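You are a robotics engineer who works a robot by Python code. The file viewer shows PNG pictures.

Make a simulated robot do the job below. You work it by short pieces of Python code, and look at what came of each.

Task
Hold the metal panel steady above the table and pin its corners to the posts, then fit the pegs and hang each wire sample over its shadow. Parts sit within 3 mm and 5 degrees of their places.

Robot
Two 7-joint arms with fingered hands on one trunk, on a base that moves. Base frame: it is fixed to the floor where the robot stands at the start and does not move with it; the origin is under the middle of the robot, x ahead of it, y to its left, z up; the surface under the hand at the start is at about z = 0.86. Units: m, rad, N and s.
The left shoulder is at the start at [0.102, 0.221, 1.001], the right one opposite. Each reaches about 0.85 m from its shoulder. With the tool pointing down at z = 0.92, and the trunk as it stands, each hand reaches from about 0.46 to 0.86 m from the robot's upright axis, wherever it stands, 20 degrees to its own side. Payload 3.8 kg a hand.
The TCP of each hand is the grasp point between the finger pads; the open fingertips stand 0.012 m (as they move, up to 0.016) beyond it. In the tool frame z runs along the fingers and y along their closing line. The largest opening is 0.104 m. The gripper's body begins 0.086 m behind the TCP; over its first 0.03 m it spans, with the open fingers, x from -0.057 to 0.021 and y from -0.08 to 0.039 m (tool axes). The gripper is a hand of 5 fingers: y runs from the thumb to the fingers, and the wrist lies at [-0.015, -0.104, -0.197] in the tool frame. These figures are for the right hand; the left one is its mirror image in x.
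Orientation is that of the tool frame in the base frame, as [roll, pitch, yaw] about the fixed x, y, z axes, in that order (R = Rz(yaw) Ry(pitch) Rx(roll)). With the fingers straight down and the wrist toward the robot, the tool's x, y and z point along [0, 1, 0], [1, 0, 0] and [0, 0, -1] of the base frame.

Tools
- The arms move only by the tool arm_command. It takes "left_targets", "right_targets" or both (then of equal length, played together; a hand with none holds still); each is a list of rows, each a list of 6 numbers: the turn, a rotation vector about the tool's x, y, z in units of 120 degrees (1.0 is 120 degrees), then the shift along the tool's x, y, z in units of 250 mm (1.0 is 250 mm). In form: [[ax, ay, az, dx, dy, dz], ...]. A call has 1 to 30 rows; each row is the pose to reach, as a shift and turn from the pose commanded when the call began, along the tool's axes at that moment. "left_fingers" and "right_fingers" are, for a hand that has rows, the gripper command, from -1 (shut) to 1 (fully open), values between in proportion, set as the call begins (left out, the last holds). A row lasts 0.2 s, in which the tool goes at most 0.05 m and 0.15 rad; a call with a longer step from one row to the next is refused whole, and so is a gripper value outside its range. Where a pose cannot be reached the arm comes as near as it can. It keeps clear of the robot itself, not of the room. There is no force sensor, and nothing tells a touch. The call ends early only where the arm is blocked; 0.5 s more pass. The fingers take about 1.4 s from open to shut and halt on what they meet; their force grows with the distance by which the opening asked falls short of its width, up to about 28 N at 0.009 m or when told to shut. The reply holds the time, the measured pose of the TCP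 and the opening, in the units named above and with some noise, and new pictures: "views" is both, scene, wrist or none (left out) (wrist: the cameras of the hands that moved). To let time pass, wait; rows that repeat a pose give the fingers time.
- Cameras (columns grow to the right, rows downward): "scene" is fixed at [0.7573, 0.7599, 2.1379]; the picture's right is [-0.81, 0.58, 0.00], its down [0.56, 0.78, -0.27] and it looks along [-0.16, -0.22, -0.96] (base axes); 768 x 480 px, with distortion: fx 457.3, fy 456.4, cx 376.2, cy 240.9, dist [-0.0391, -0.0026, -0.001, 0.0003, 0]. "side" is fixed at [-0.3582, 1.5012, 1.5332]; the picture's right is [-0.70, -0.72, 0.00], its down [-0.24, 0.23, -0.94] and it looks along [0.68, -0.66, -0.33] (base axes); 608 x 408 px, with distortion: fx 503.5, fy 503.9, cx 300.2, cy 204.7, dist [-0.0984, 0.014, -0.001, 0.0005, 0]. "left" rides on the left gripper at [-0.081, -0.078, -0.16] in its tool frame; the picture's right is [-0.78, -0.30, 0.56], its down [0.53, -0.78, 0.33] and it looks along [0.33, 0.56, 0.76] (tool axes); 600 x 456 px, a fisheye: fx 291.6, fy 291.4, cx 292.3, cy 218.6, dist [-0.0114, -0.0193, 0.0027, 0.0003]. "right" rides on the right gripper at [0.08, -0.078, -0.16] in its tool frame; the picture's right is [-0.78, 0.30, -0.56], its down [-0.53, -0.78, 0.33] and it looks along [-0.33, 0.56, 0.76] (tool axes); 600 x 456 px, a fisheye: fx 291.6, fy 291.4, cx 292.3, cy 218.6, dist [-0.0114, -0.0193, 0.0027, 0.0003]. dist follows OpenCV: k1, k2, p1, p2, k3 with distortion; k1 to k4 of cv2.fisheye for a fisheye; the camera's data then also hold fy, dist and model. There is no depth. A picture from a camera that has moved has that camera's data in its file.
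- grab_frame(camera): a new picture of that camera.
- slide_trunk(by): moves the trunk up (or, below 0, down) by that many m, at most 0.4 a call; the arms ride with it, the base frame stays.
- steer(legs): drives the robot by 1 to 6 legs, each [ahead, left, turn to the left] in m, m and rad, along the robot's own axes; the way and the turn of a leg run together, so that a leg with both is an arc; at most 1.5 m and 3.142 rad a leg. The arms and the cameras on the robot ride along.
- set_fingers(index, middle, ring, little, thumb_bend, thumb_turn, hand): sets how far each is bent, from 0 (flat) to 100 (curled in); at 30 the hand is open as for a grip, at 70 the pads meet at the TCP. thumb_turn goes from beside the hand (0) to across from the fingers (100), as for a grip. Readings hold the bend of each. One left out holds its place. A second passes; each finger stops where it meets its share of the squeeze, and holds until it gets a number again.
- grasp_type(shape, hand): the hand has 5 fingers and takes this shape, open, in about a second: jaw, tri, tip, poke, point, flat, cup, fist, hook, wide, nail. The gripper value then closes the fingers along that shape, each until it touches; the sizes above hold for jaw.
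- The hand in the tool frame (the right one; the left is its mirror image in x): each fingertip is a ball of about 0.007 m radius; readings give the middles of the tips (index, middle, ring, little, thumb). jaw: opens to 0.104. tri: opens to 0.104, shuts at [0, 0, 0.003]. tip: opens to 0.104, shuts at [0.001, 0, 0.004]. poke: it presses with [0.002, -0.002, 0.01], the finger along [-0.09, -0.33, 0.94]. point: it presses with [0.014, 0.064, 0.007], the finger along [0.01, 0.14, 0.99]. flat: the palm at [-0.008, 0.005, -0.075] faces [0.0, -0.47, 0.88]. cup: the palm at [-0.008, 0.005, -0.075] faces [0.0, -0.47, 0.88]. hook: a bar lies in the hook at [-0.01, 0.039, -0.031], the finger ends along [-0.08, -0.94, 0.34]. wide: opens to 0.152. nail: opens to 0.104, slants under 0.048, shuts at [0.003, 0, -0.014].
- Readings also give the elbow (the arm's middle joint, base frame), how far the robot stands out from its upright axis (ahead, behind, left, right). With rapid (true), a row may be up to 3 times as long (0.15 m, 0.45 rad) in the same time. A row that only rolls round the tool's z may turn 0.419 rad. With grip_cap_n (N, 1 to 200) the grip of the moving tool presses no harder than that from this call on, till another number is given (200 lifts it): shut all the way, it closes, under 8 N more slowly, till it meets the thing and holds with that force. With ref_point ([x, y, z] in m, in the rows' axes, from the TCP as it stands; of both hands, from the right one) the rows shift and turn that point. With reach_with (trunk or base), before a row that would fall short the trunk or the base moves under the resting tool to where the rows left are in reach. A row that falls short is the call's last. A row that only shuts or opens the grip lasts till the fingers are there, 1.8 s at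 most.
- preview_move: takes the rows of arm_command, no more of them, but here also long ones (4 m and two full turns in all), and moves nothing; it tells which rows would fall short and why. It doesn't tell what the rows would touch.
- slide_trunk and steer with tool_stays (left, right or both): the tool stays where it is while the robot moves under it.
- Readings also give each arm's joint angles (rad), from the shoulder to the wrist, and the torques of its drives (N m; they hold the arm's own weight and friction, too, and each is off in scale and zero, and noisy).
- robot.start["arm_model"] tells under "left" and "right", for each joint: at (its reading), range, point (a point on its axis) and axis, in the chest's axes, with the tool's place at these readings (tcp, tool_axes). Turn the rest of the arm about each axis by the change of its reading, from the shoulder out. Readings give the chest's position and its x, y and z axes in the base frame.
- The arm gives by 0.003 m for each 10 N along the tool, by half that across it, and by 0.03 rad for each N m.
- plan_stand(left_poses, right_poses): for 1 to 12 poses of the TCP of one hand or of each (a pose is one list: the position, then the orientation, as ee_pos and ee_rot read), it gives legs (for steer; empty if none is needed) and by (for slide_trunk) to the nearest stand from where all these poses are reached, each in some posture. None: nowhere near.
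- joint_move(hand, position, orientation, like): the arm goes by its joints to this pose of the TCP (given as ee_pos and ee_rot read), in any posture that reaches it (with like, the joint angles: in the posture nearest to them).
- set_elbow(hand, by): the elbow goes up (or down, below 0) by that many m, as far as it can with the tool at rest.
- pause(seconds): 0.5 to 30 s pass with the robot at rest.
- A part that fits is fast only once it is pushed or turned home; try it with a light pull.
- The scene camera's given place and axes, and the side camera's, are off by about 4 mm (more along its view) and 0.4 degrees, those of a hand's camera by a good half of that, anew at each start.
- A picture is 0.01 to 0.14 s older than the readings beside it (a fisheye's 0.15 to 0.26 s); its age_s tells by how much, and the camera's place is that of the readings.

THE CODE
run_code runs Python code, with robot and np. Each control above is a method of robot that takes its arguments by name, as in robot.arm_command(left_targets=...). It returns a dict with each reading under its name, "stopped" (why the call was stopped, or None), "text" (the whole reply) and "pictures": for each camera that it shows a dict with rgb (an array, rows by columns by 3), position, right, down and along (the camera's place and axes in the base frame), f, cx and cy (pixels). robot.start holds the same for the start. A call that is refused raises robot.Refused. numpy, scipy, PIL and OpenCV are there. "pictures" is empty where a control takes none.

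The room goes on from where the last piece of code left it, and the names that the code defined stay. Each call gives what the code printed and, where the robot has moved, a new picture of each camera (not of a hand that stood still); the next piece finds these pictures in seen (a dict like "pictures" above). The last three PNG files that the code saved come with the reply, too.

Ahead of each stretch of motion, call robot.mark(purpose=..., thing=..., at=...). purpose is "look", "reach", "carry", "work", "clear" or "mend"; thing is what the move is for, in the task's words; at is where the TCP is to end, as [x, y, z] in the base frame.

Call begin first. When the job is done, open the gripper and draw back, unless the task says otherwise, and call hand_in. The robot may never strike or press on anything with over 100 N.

Request:
begin()

```text
The code runs in /workdir/runs/start0.
clock: 0.0
left_ee_pos: [0.369, 0.4679, 1.3026]
left_ee_rot: [-3.141, 0.002, 1.57]
left_opening: 0.1036
left_shape: jaw
left_bend: [30.0, 30.0, 30.0, 30.0, 30.0, 97.0]
left_fingertips: [[-0.0054, 0.0583, 0.0029], [0.011, 0.0588, 0.0039], [0.0285, 0.0605, 0.0003], [0.0429, 0.0564, -0.0194], [-0.0002, -0.0596, 0.0021]]
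left_joint angles: [0.358, 2.299, 0.836, 0.876, 1.993, -1.977, -0.108]
left_joint torques: [5.22, 8.73, 2.48, -1.8, 0.11, 0.73, -0.05]
left_elbow: [0.1141, 0.423, 1.2122]
right_ee_pos: [0.5073, 0.0928, 1.1302]
right_ee_rot: [-3.141, 0.0, 1.569]
right_opening: 0.1034
right_shape: jaw
right_bend: [30.0, 30.0, 30.0, 30.0, 30.0, 97.0]
right_fingertips: [[0.006, 0.0584, 0.0036], [-0.0108, 0.0594, 0.0036], [-0.0282, 0.0583, 0.0004], [-0.0427, 0.0561, -0.0196], [0.0002, -0.059, 0.0017]]
right_joint angles: [2.436, 0.023, -1.18, 1.265, -1.803, 1.904, -1.96]
right_joint torques: [11.86, 2.4, 6.07, -0.84, -0.65, -0.63, 0.07]
right_elbow: [0.3496, -0.2038, 1.1592]
trunk travel left (down, up): [-0.1, 0.356]
robot x, y, heading: [0.0011, -0.0024, -0.002]
stands out: [0.584, 0.316, 0.531, 0.3]
chest position: [0.0651, 0.0005, 1.0128]
chest axes: [[0.9459, 0.0, -0.3246], [0.0, 1.0, -0.0001], [0.3246, 0.0001, 0.9459]]
at 0 s; pictures: scene, right, left, side
```

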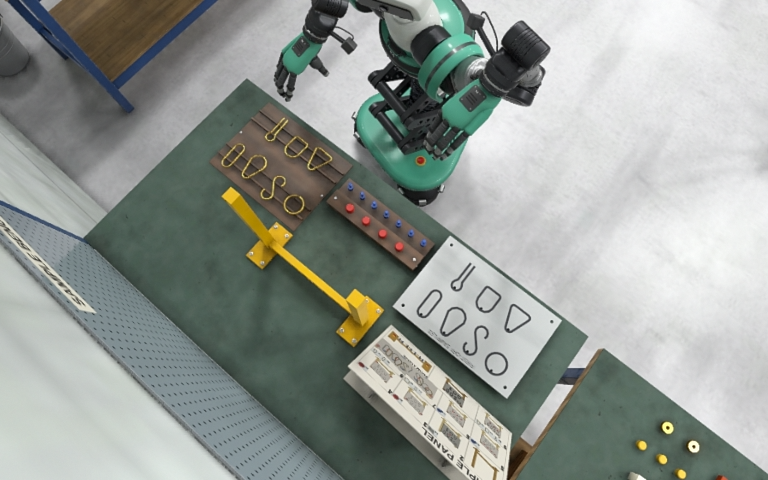

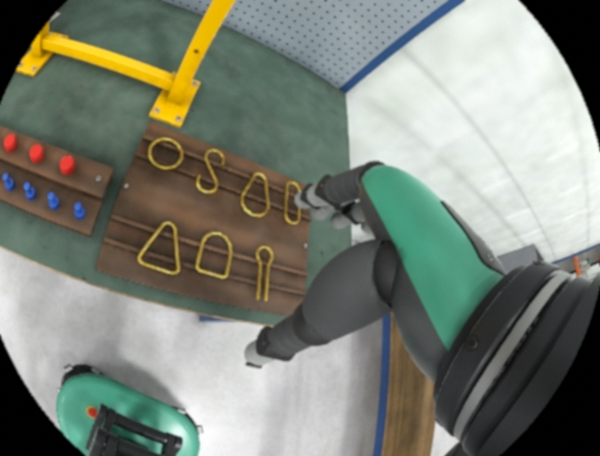

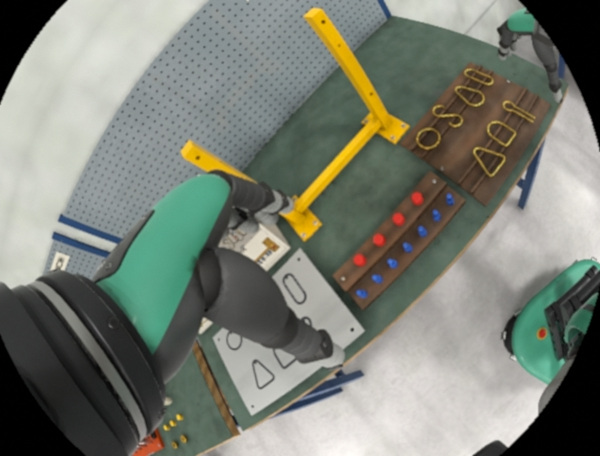

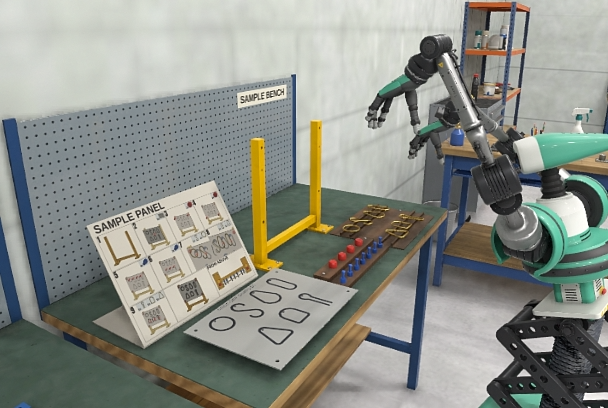

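```python
import cv2, json
from PIL import Image
print(robot.start.keys())
P=robot.start['pictures']
for k,v in P.items():
    print(k,{a:(b if a!='rgb' else b.shape) for a,b in v.items()})
print(json.dumps(robot.start['arm_model'],default=str))
def crop(img,x0,y0,x1,y1,s,name):
    c=img[y0:y1,x0:x1]
    c=cv2.resize(c,None,fx=s,fy=s,interpolation=cv2.INTER_CUBIC)
    Image.fromarray(c).save(name)
crop(P['scene']['rgb'],330,310,530,480,6,'a.png')
crop(P['side']['rgb'],70,170,270,360,6,'b.png')
crop(P['scene']['rgb'],190,90,450,360,4,'c.png')
```

```text
dict_keys(['stopped', 'text', 'clock', 'left_ee_pos', 'left_ee_rot', 'left_opening', 'left_shape', 'left_bend', 'left_fingertips', 'left_joint angles', 'left_joint torques', 'left_elbow', 'right_ee_pos', 'right_ee_rot', 'right_opening', 'right_shape', 'right_bend', 'right_fingertips', 'right_joint angles', 'right_joint torques', 'right_elbow', 'trunk travel left (down, up)', 'robot x, y, heading', 'stands out', 'chest position', 'chest axes', 'pictures', 'arm_model'])
scene {'position': array([0.7573, 0.7599, 2.1379]), 'right': array([-0.8125,  0.583 ,  0.    ]), 'down': array([ 0.5607,  0.7814, -0.274 ]), 'along': array([-0.1598, -0.2226, -0.9617]), 'f': 457.3, 'cx': 376.2, 'cy': 240.9, 'fy': 456.4, 'dist': array([-0.0391, -0.0026, -0.001 ,  0.0003,  0.    ]), 'model': 'radial', 'age_s': 0.065, 'rgb': (480, 768, 3)}
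right {'position': array([0.4311, 0.1747, 1.2908]), 'right': array([ 0.2958, -0.776 ,  0.5571]), 'down': array([-0.7769, -0.5347, -0.3323]), 'along': array([ 0.5558, -0.3346, -0.761 ]), 'f': 291.6, 'cx': 292.3, 'cy': 218.6, 'fy': 291.4, 'dist': array([-0.0114, -0.0193,  0.0027,  0.0003]), 'model': 'fisheye', 'age_s': 0.188, 'rgb': (456, 600, 3)}
left {'position': array([0.2924, 0.3878, 1.4629]), 'right': array([-0.2956, -0.7756, -0.5577]), 'down': array([-0.7771,  0.5349, -0.3317]), 'along': array([ 0.5556,  0.3353, -0.7609]), 'f': 291.6, 'cx': 292.3, 'cy': 218.6, 'fy': 291.4, 'dist': array([-0.0114, -0.0193,  0.0027,  0.0003]), 'model': 'fisheye', 'age_s': 0.19, 'rgb': (456, 600, 3)}
side {'position': array([-0.3582,  1.5012,  1.5332]), 'right': array([-0.696 , -0.7181,  0.    ]), 'down': array([-0.2365,  0.2292, -0.9442]), 'along': array([ 0.678 , -0.6571, -0.3294]), 'f': 503.5, 'cx': 300.2, 'cy': 204.7, 'fy': 503.9, 'dist': array([-0.0984,  0.014 , -0.001 ,  0.0005,  0.    ]), 'model': 'radial', 'age_s': 0.06, 'rgb': (408, 608, 3)}
{"left": {"at": [0.35744, 2.29808, 0.83671, 0.8765, 1.99282, -1.97711, -0.10804], "range": [[-1.15192, 2.96706], [-0.40143, 2.56563], [-2.56563, 2.56563], [0.03491, 2.51327], [-2.86234, 2.86234], [-2.00713, 2.00713], [-3.00197, 3.00197]], "point": [[0.0396, 0.1519, 0.0002], [0.0396, 0.221, 0.0002], [0.0192, 0.2864, 0.0548], [-0.0156, 0.4245, 0.2044], [-0.0097, 0.4611, 0.3069], [0.0313, 0.483, 0.5251], [0.0769, 0.483, 0.4943]], "axis": [[0.0, -1.0, -0.0001], [0.9367, 0.0, 0.3502], [0.2328, -0.7468, -0.6229], [0.8706, 0.4455, -0.2087], [-0.1841, -0.0984, -0.978], [0.0596, -0.9943, 0.0888], [-0.8285, 0.0003, 0.56]], "slides": [false, false, false, false, false, false, false], "tcp": [0.1941, 0.468, 0.3724], "tool_axes": [[0.0007, 1.0, 0.0005],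 [0.9458, -0.0009, 0.3246], [0.3246, 0.0003, -0.9458]]}, "right": {"at": [2.43683, 0.02321, -1.17932, 1.26554, -1.80327, 1.90363, -1.96035], "range": [[-1.15192, 2.96706], [-0.40143, 2.56563], [-2.56563, 2.56563], [0.03491, 2.51327], [-2.86234, 2.86234], [-2.00713, 2.00713], [-3.00197, 3.00197]], "point": [[0.0396, -0.1522, 0.0002], [0.0396, -0.2212, 0.0001], [0.0964, -0.2233, 0.0669], [0.2205, -0.2007, 0.2304], [0.234, -0.1178, 0.2999], [0.2185, 0.0772, 0.4071], [0.264, 0.0772, 0.3762]], "axis": [[0.0, -1.0, -0.0001], [0.7619, 0.0001, -0.6476], [0.6475, -0.0233, 0.7617], [-0.71, -0.3815, 0.5919], [-0.0694, 0.8743, 0.4803], [-0.5184, 0.3798, -0.7662], [0.8282, -0.0001, -0.5604]], "slides": [false, false, false, false, false, false, false], "tcp": [0.3812, 0.0922, 0.2543], "tool_axes": [[0.0001, 1.0, 0.0], [0.946, -0.0001, 0.3242], [0.3242, -0.0001, -0.946]]}}
at 0 s; pictures: a.png, b.png, c.png
```

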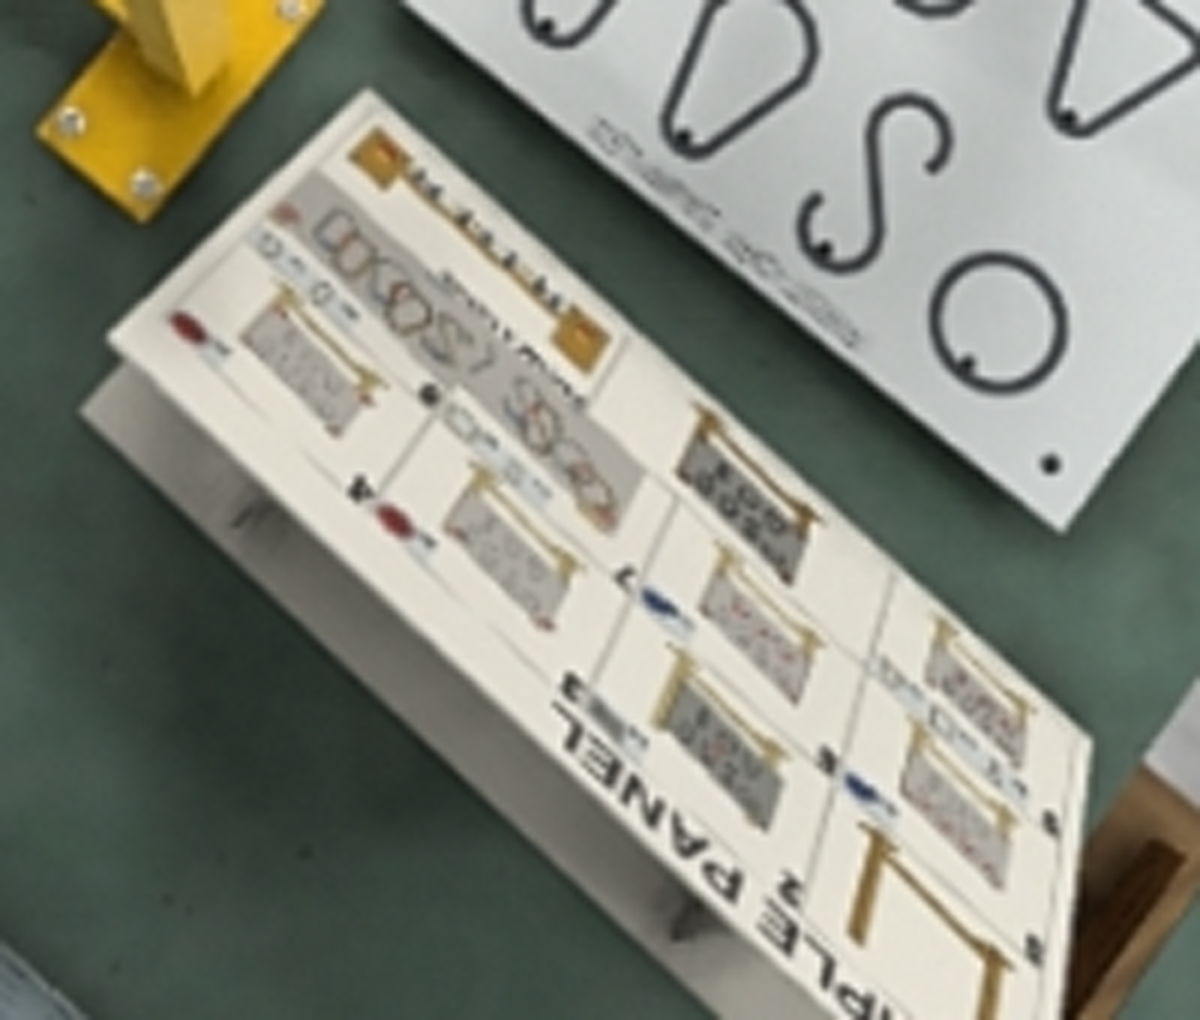

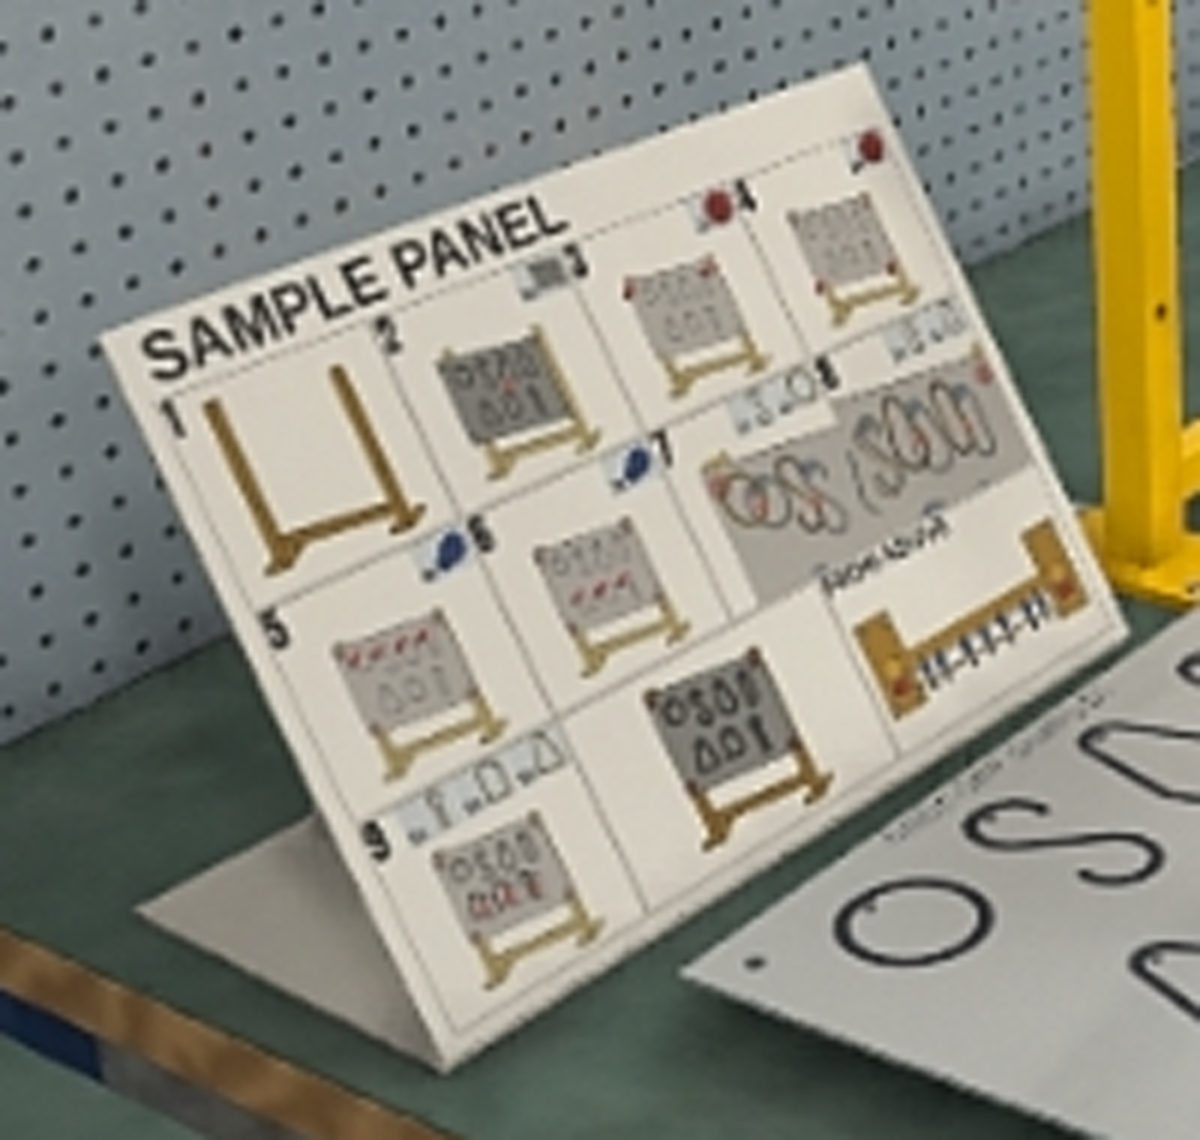

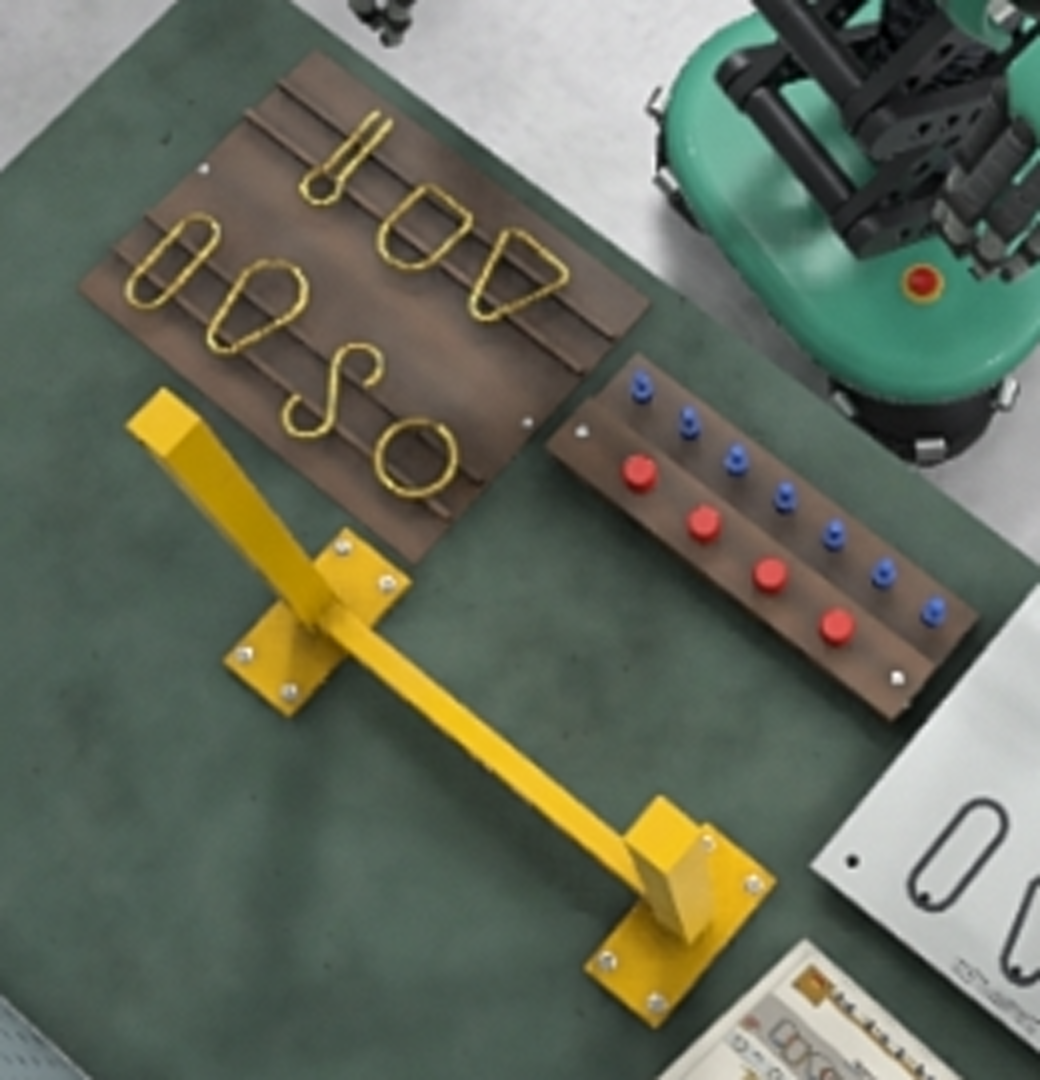

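```python
from scipy.spatial.transform import Rotation as Rot
from scipy.optimize import least_squares
import time, pickle
def Kmat(c): return np.array([[c['f'],0,c['cx']],[0,c['fy'],c['cy']],[0,0,1.]])
def Rcam(c):
    M=np.array([c['right'],c['down'],c['along']],float)
    u,s,vt=np.linalg.svd(M); return u@vt
def proj(c,X):
    X=np.atleast_2d(np.array(X,float))
    Y=(X-c['position'])@Rcam(c).T
    d=c['dist']
    if c['model']=='fisheye':
        r=np.hypot(Y[:,0],Y[:,1]); th=np.arctan2(r,Y[:,2])
        td=th*(1+d[0]*th**2+d[1]*th**4+d[2]*th**6+d[3]*th**8)
        s=td/np.maximum(r,1e-12)
        x=Y[:,0]*s;y=Y[:,1]*s
    else:
        x0=Y[:,0]/Y[:,2];y0=Y[:,1]/Y[:,2];r2=x0*x0+y0*y0
        k=1+d[0]*r2+d[1]*r2**2+d[4]*r2**3
        x=x0*k+2*d[2]*x0*y0+d[3]*(r2+2*x0*x0); y=y0*k+d[2]*(r2+2*y0*y0)+2*d[3]*x0*y0
    return np.stack([c['f']*x+c['cx'],c['fy']*y+c['cy']],1)
def ray(c,uv):
    uv=np.atleast_2d(np.array(uv,float)); d=c['dist']
    x=(uv[:,0]-c['cx'])/c['f'];y=(uv[:,1]-c['cy'])/c['fy']
    if c['model']=='fisheye':
        td=np.hypot(x,y); th=td.copy()
        for i in range(20):
            f=th*(1+d[0]*th**2+d[1]*th**4+d[2]*th**6+d[3]*th**8)-td
            df=1+3*d[0]*th**2+5*d[1]*th**4+7*d[2]*th**6+9*d[3]*th**8
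            th=th-f/df
        s=np.sin(th)/np.maximum(td,1e-12)
        v=np.stack([x*s,y*s,np.cos(th)],1)
    else:
        p=cv2.undistortPoints(uv.reshape(-1,1,2),Kmat(c),np.array(d,float)).reshape(-1,2)
        v=np.c_[p,np.ones(len(p))]; v/=np.linalg.norm(v,axis=1)[:,None]
    return v@Rcam(c)
def onplane(c,uv,p0,n):
    v=ray(c,uv); n=np.array(n,float); t=((np.array(p0)-c['position'])@n)/(v@n)
    return c['position']+v*t[:,None]
def onz(c,uv,z): return onplane(c,uv,[0,0,z],[0,0,1])
def tri(obs):
    A=np.zeros((3,3));b=np.zeros(3)
    for c,uv in obs:
        v=ray(c,uv)[0]; M=np.eye(3)-np.outer(v,v); A+=M;b+=M@c['position']
    X=np.linalg.solve(A,b)
    return X,[np.round(proj(c,X)[0]-np.array(uv),1).tolist() for c,uv in obs]
r=robot.grab_frame(camera='scene')
print(r.keys(), r['text'])
```

```text
dict_keys(['stopped', 'text', 'taken', 'pictures']) taken
at 0 s; pictures: none, as the robot has not moved
```

```python
def grab(cam,n=6):
    acc=None;cs=[]
    for i in range(n):
        c=robot.grab_frame(camera=cam)['pictures'][cam]
        cs.append(c)
        acc=c['rgb'].astype(float) if acc is None else acc+c['rgb']
    c=dict(cs[-1]); c['rgbf']=acc/n; c['rgb']=np.clip(acc/n+.5,0,255).astype(np.uint8)
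    for k in ['position','right','down','along']: c[k]=np.mean([x[k] for x in cs],0)
    return c
t=time.time()
S0={k:grab(k,10) for k in ['scene','side','left','right']}
print(time.time()-t)
def zoom(c,x0,y0,x1,y1,s,name,pts=None,grid=True,gamma=1.0):
    img=c['rgb'] if isinstance(c,dict) else c
    x0=max(0,int(x0));y0=max(0,int(y0));x1=min(img.shape[1],int(x1));y1=min(img.shape[0],int(y1))
    im=cv2.resize(img[y0:y1,x0:x1],None,fx=s,fy=s,interpolation=cv2.INTER_CUBIC)
    if gamma!=1.0: im=(255*(im/255.)**gamma).astype(np.uint8)
    im=np.ascontiguousarray(im)
    if grid:
        st=10 if s>=5 else (20 if s>=2.5 else 50)
        for x in range((x0//st+1)*st,x1,st):
            X=int((x-x0+.5)*s); cv2.line(im,(X,0),(X,8),(255,0,255),1); cv2.putText(im,str(x),(X-12,20),0,.38,(255,0,255),1)
        for y in range((y0//st+1)*st,y1,st):
            Y=int((y-y0+.5)*s); cv2.line(im,(0,Y),(8,Y),(255,0,255),1); cv2.putText(im,str(y),(10,Y+4),0,.38,(255,0,255),1)
    if pts is not None:
        for p in np.atleast_2d(pts):
            cv2.circle(im,(int((p[0]-x0+.5)*s),int((p[1]-y0+.5)*s)),2,(0,255,255),-1)
    if name: Image.fromarray(im).save(name)
    return im
zoom(S0['side'],230,105,440,300,6,'a.png')
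zoom(S0['right'],0,0,330,320,4,'b.png')
zoom(S0['left'],270,0,570,340,4,'c.png')
```

```text
17.198933839797974
at 0 s; pictures: a.png, b.png, c.png
```

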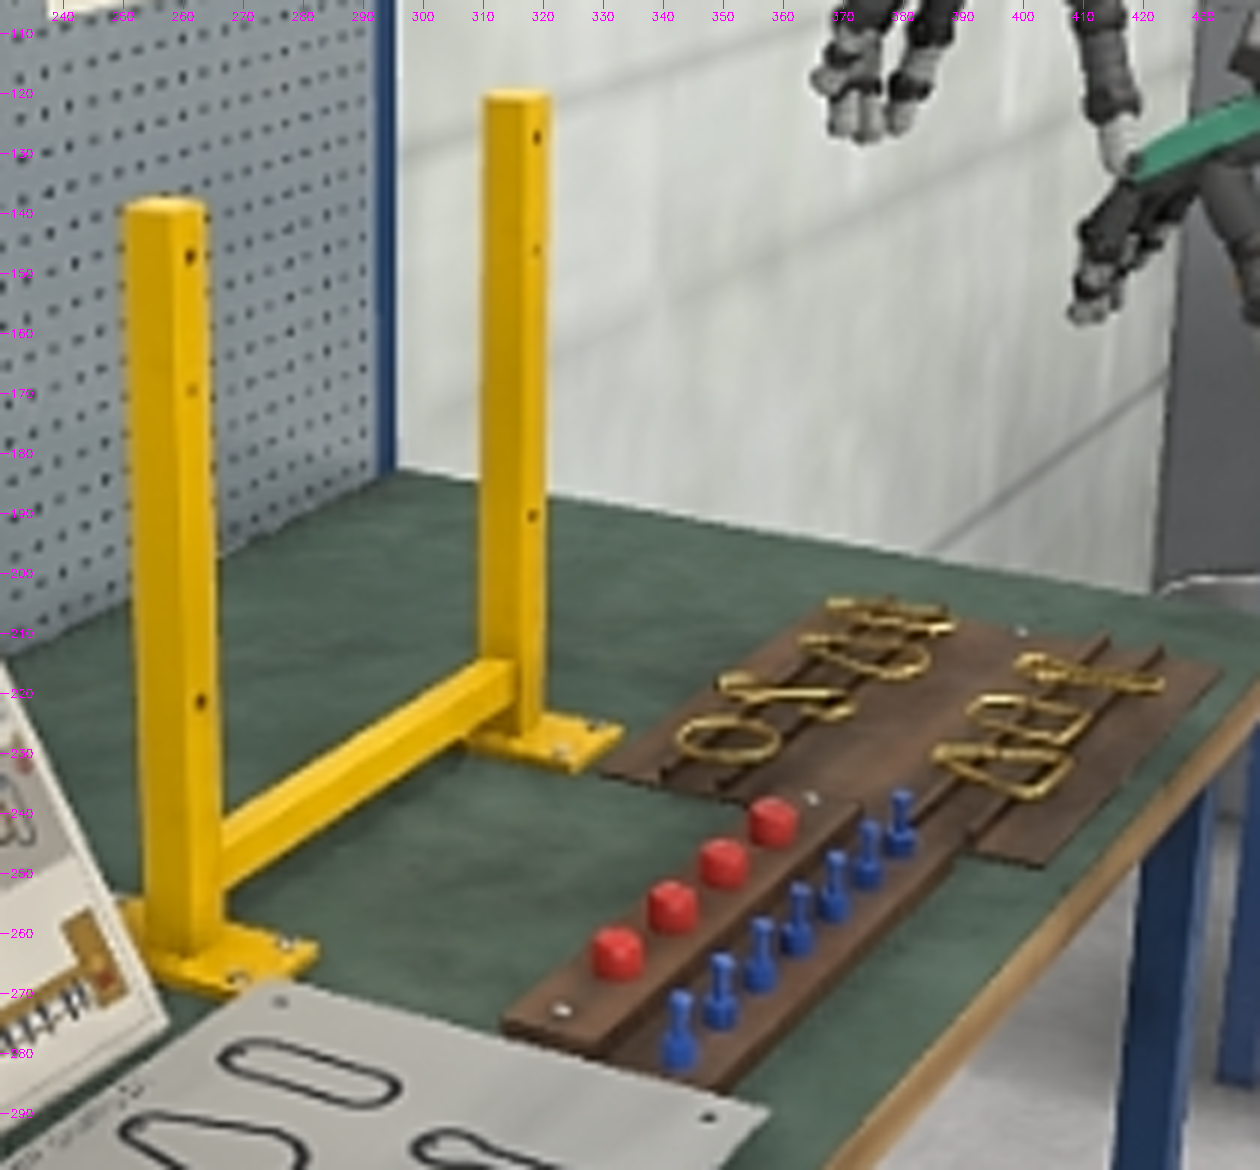

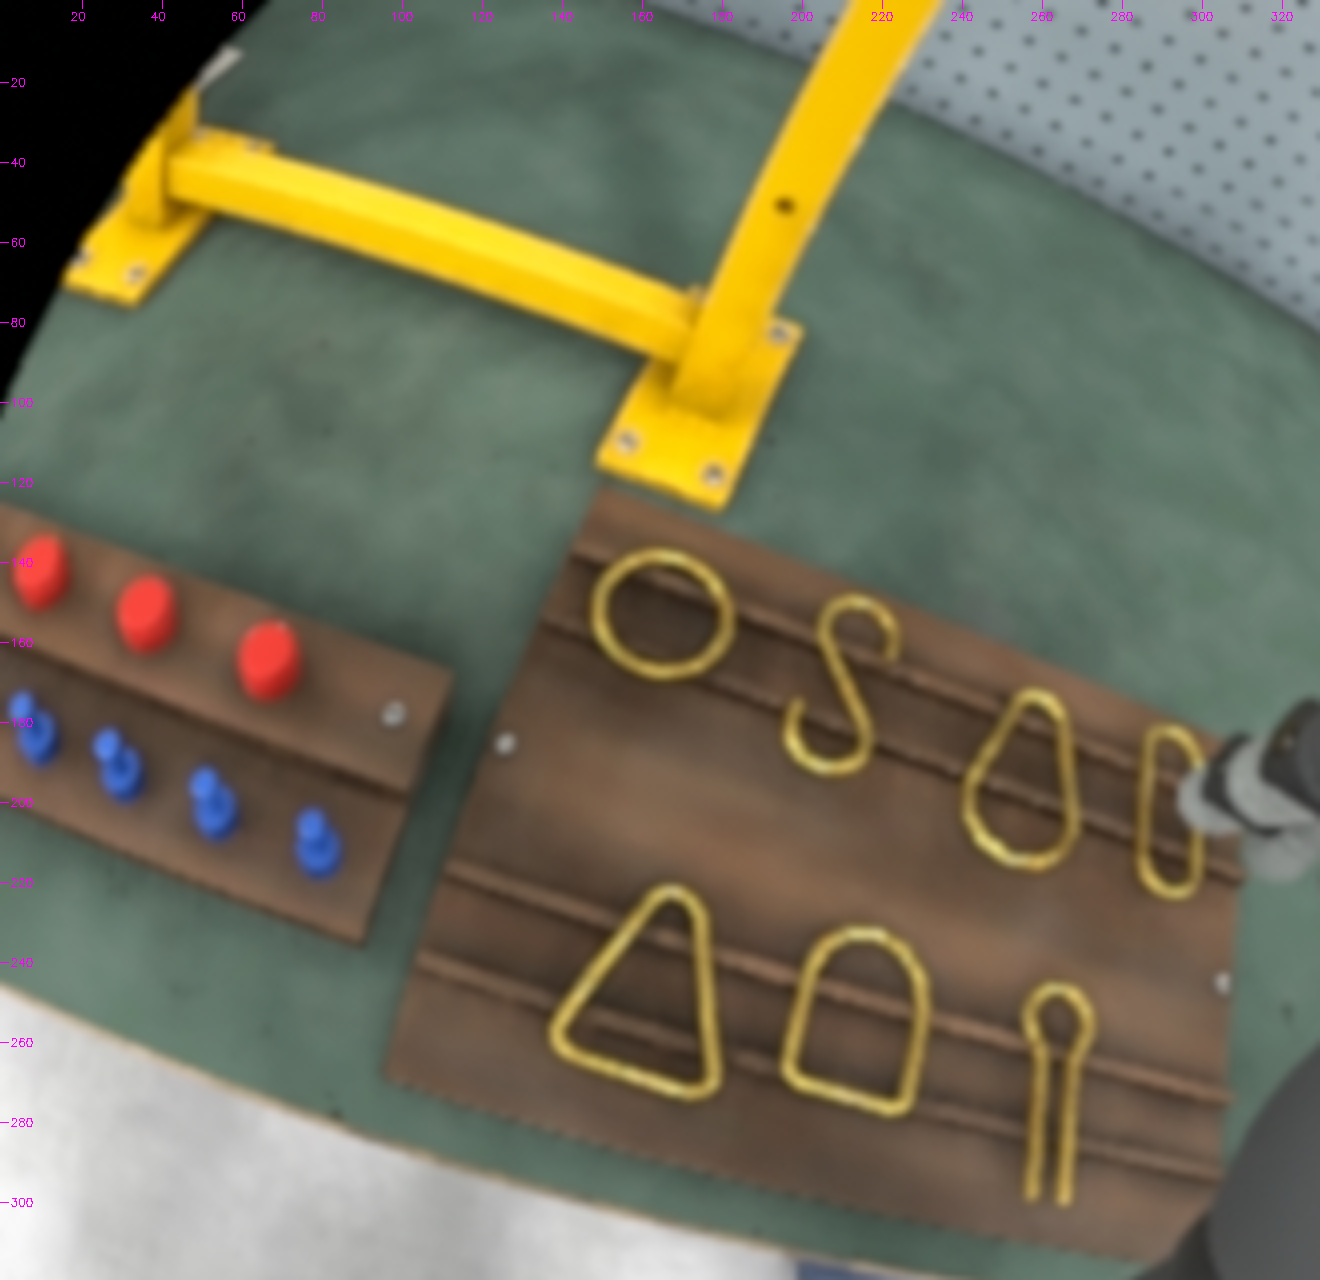

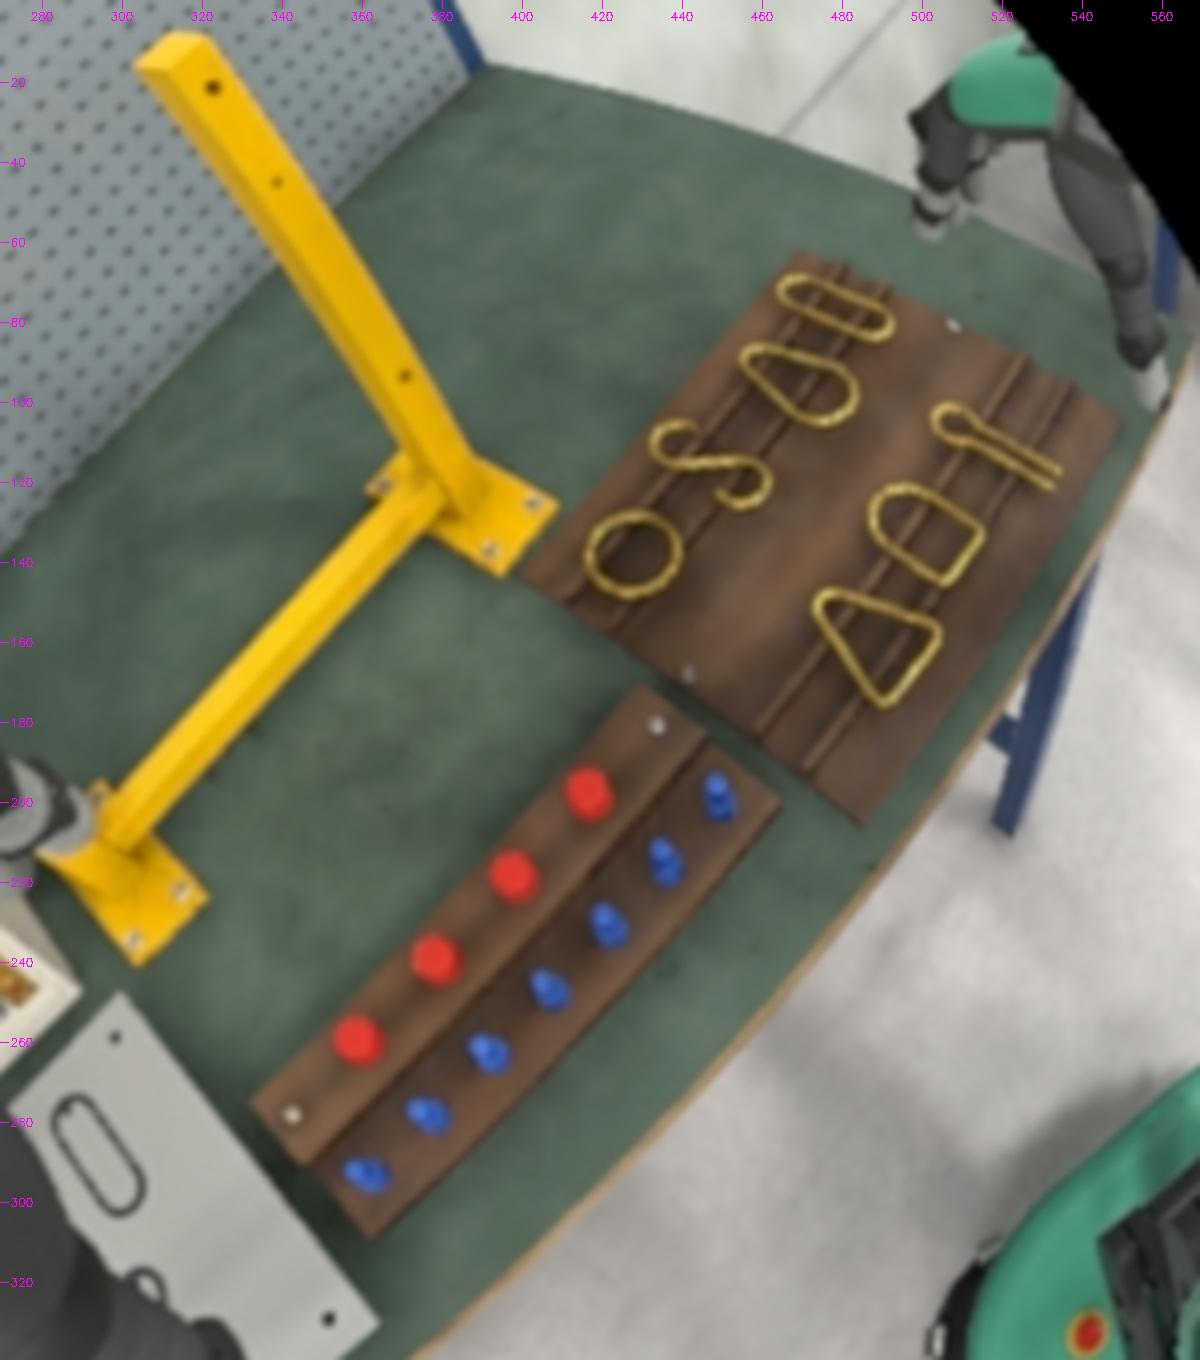

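```python
zoom(S0['side'],170,255,380,390,6,'a.png')
zoom(S0['scene'],380,220,590,410,6,'b.png')
zoom(S0['left'],180,230,390,440,6,'c.png')
```

```text
at 0 s; pictures: a.png, b.png, c.png
```

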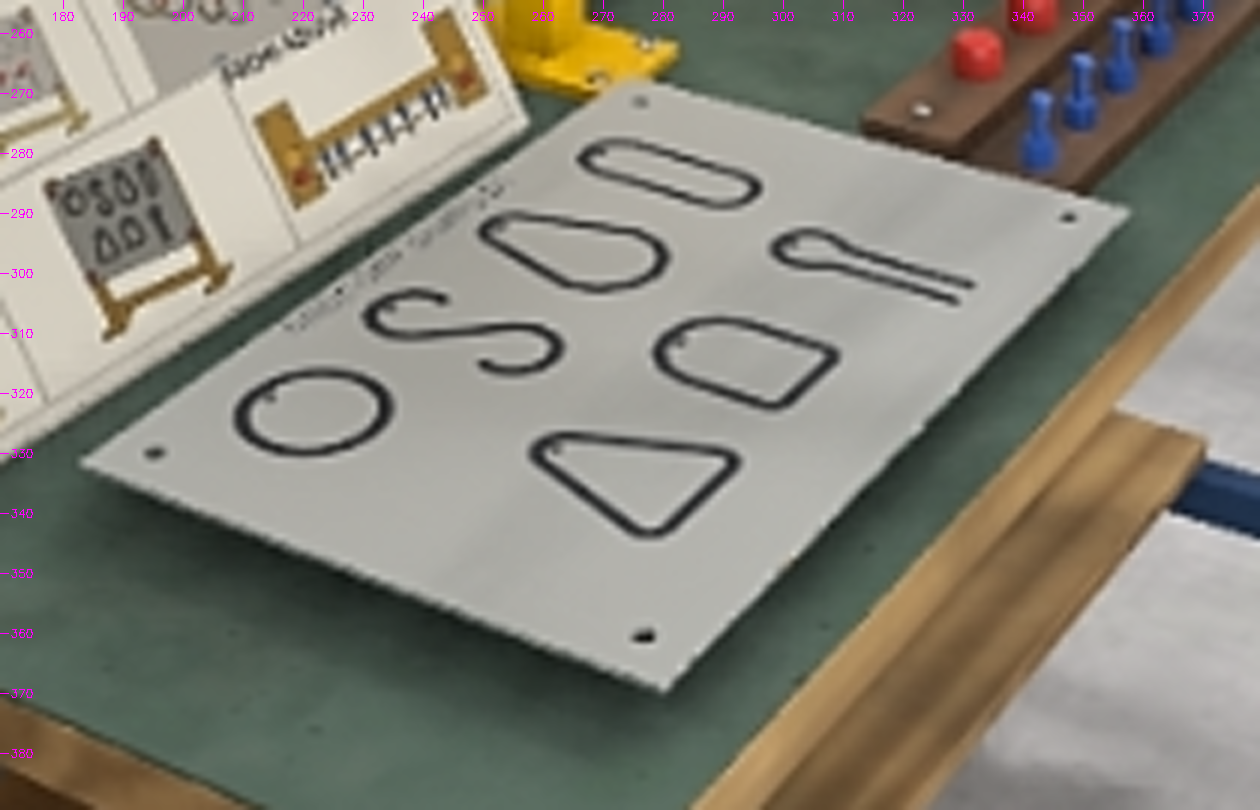

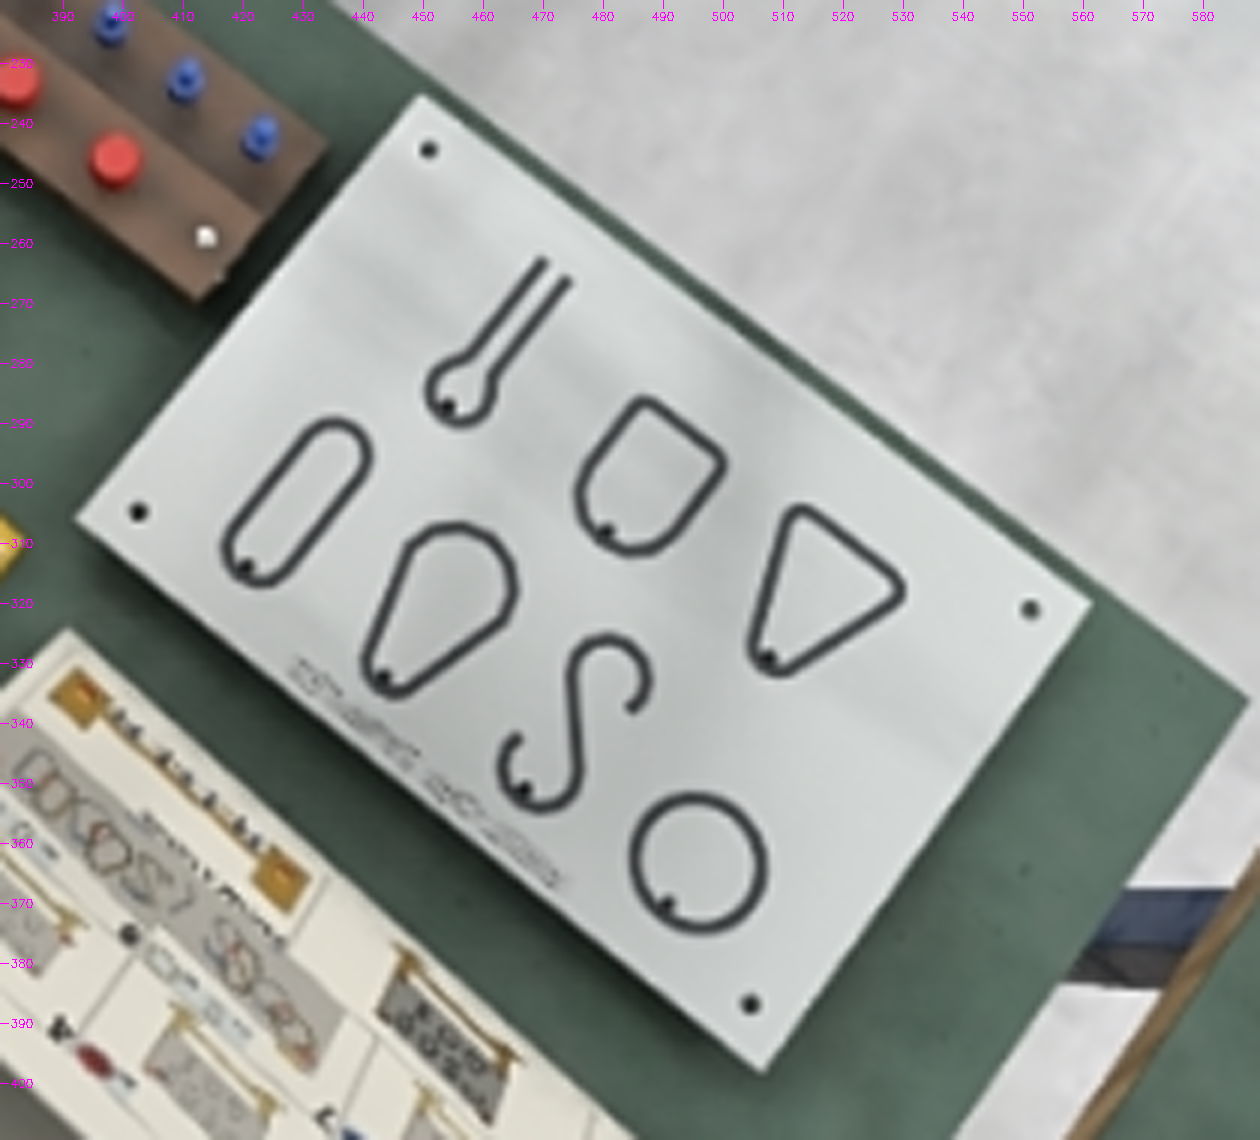

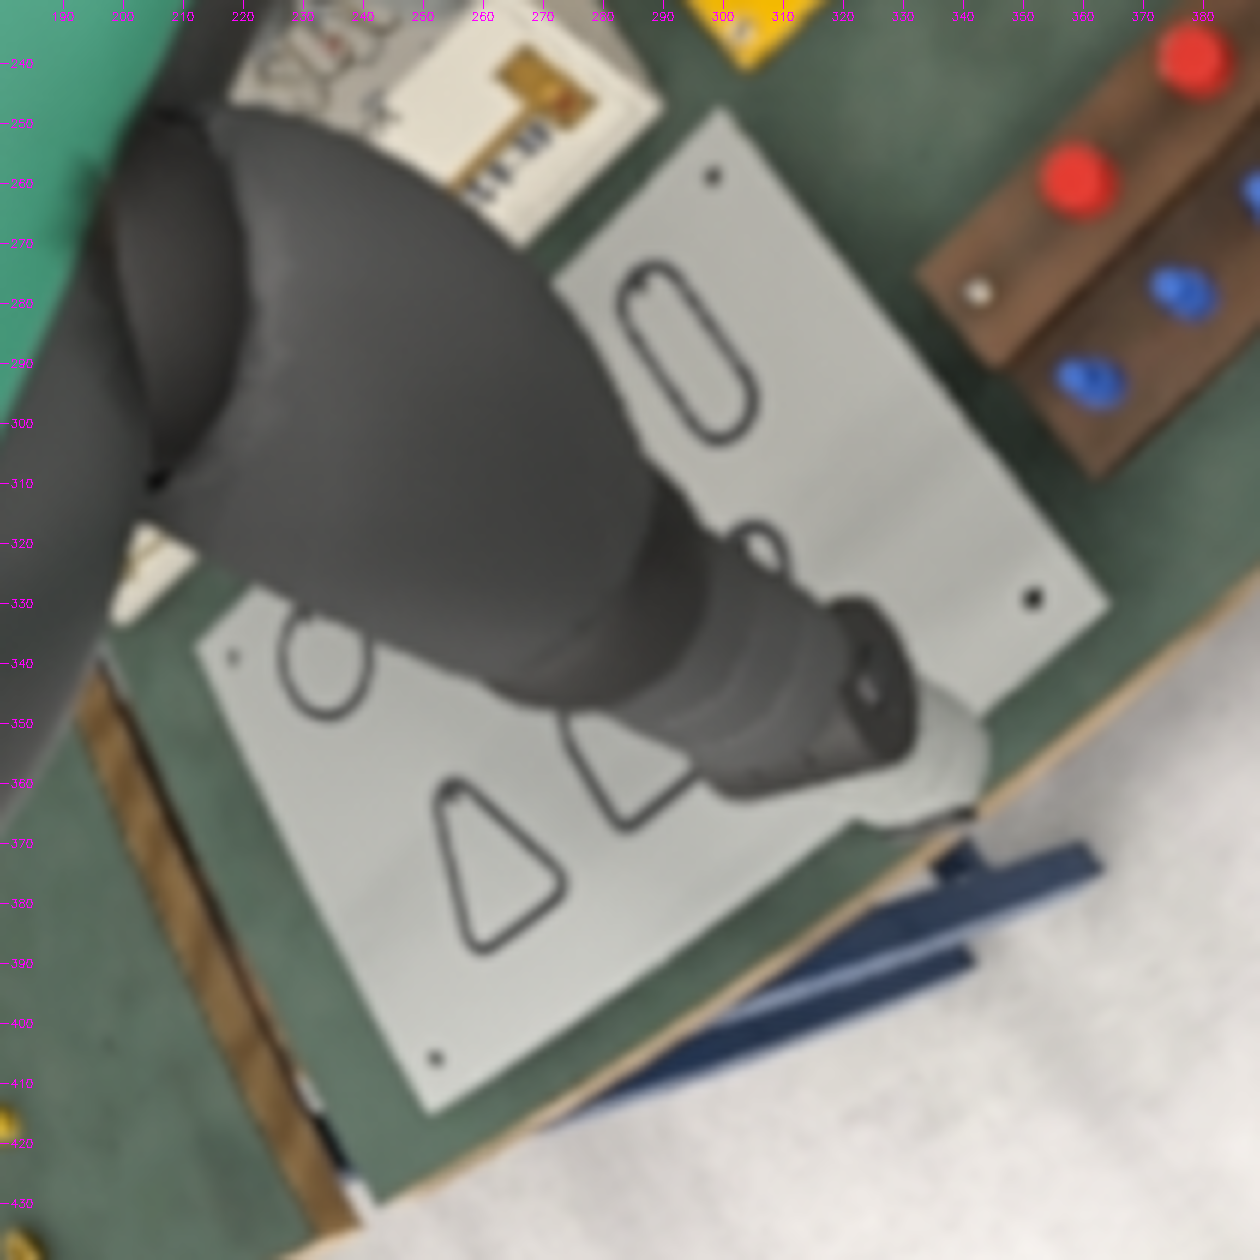

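```python
zoom(S0['scene'],200,95,360,240,8,'a.png')
zoom(S0['scene'],320,170,440,280,10,'b.png')
zoom(S0['scene'],215,180,395,355,7,'c.png')
```

```text
at 0 s; pictures: a.png, b.png, c.png
```

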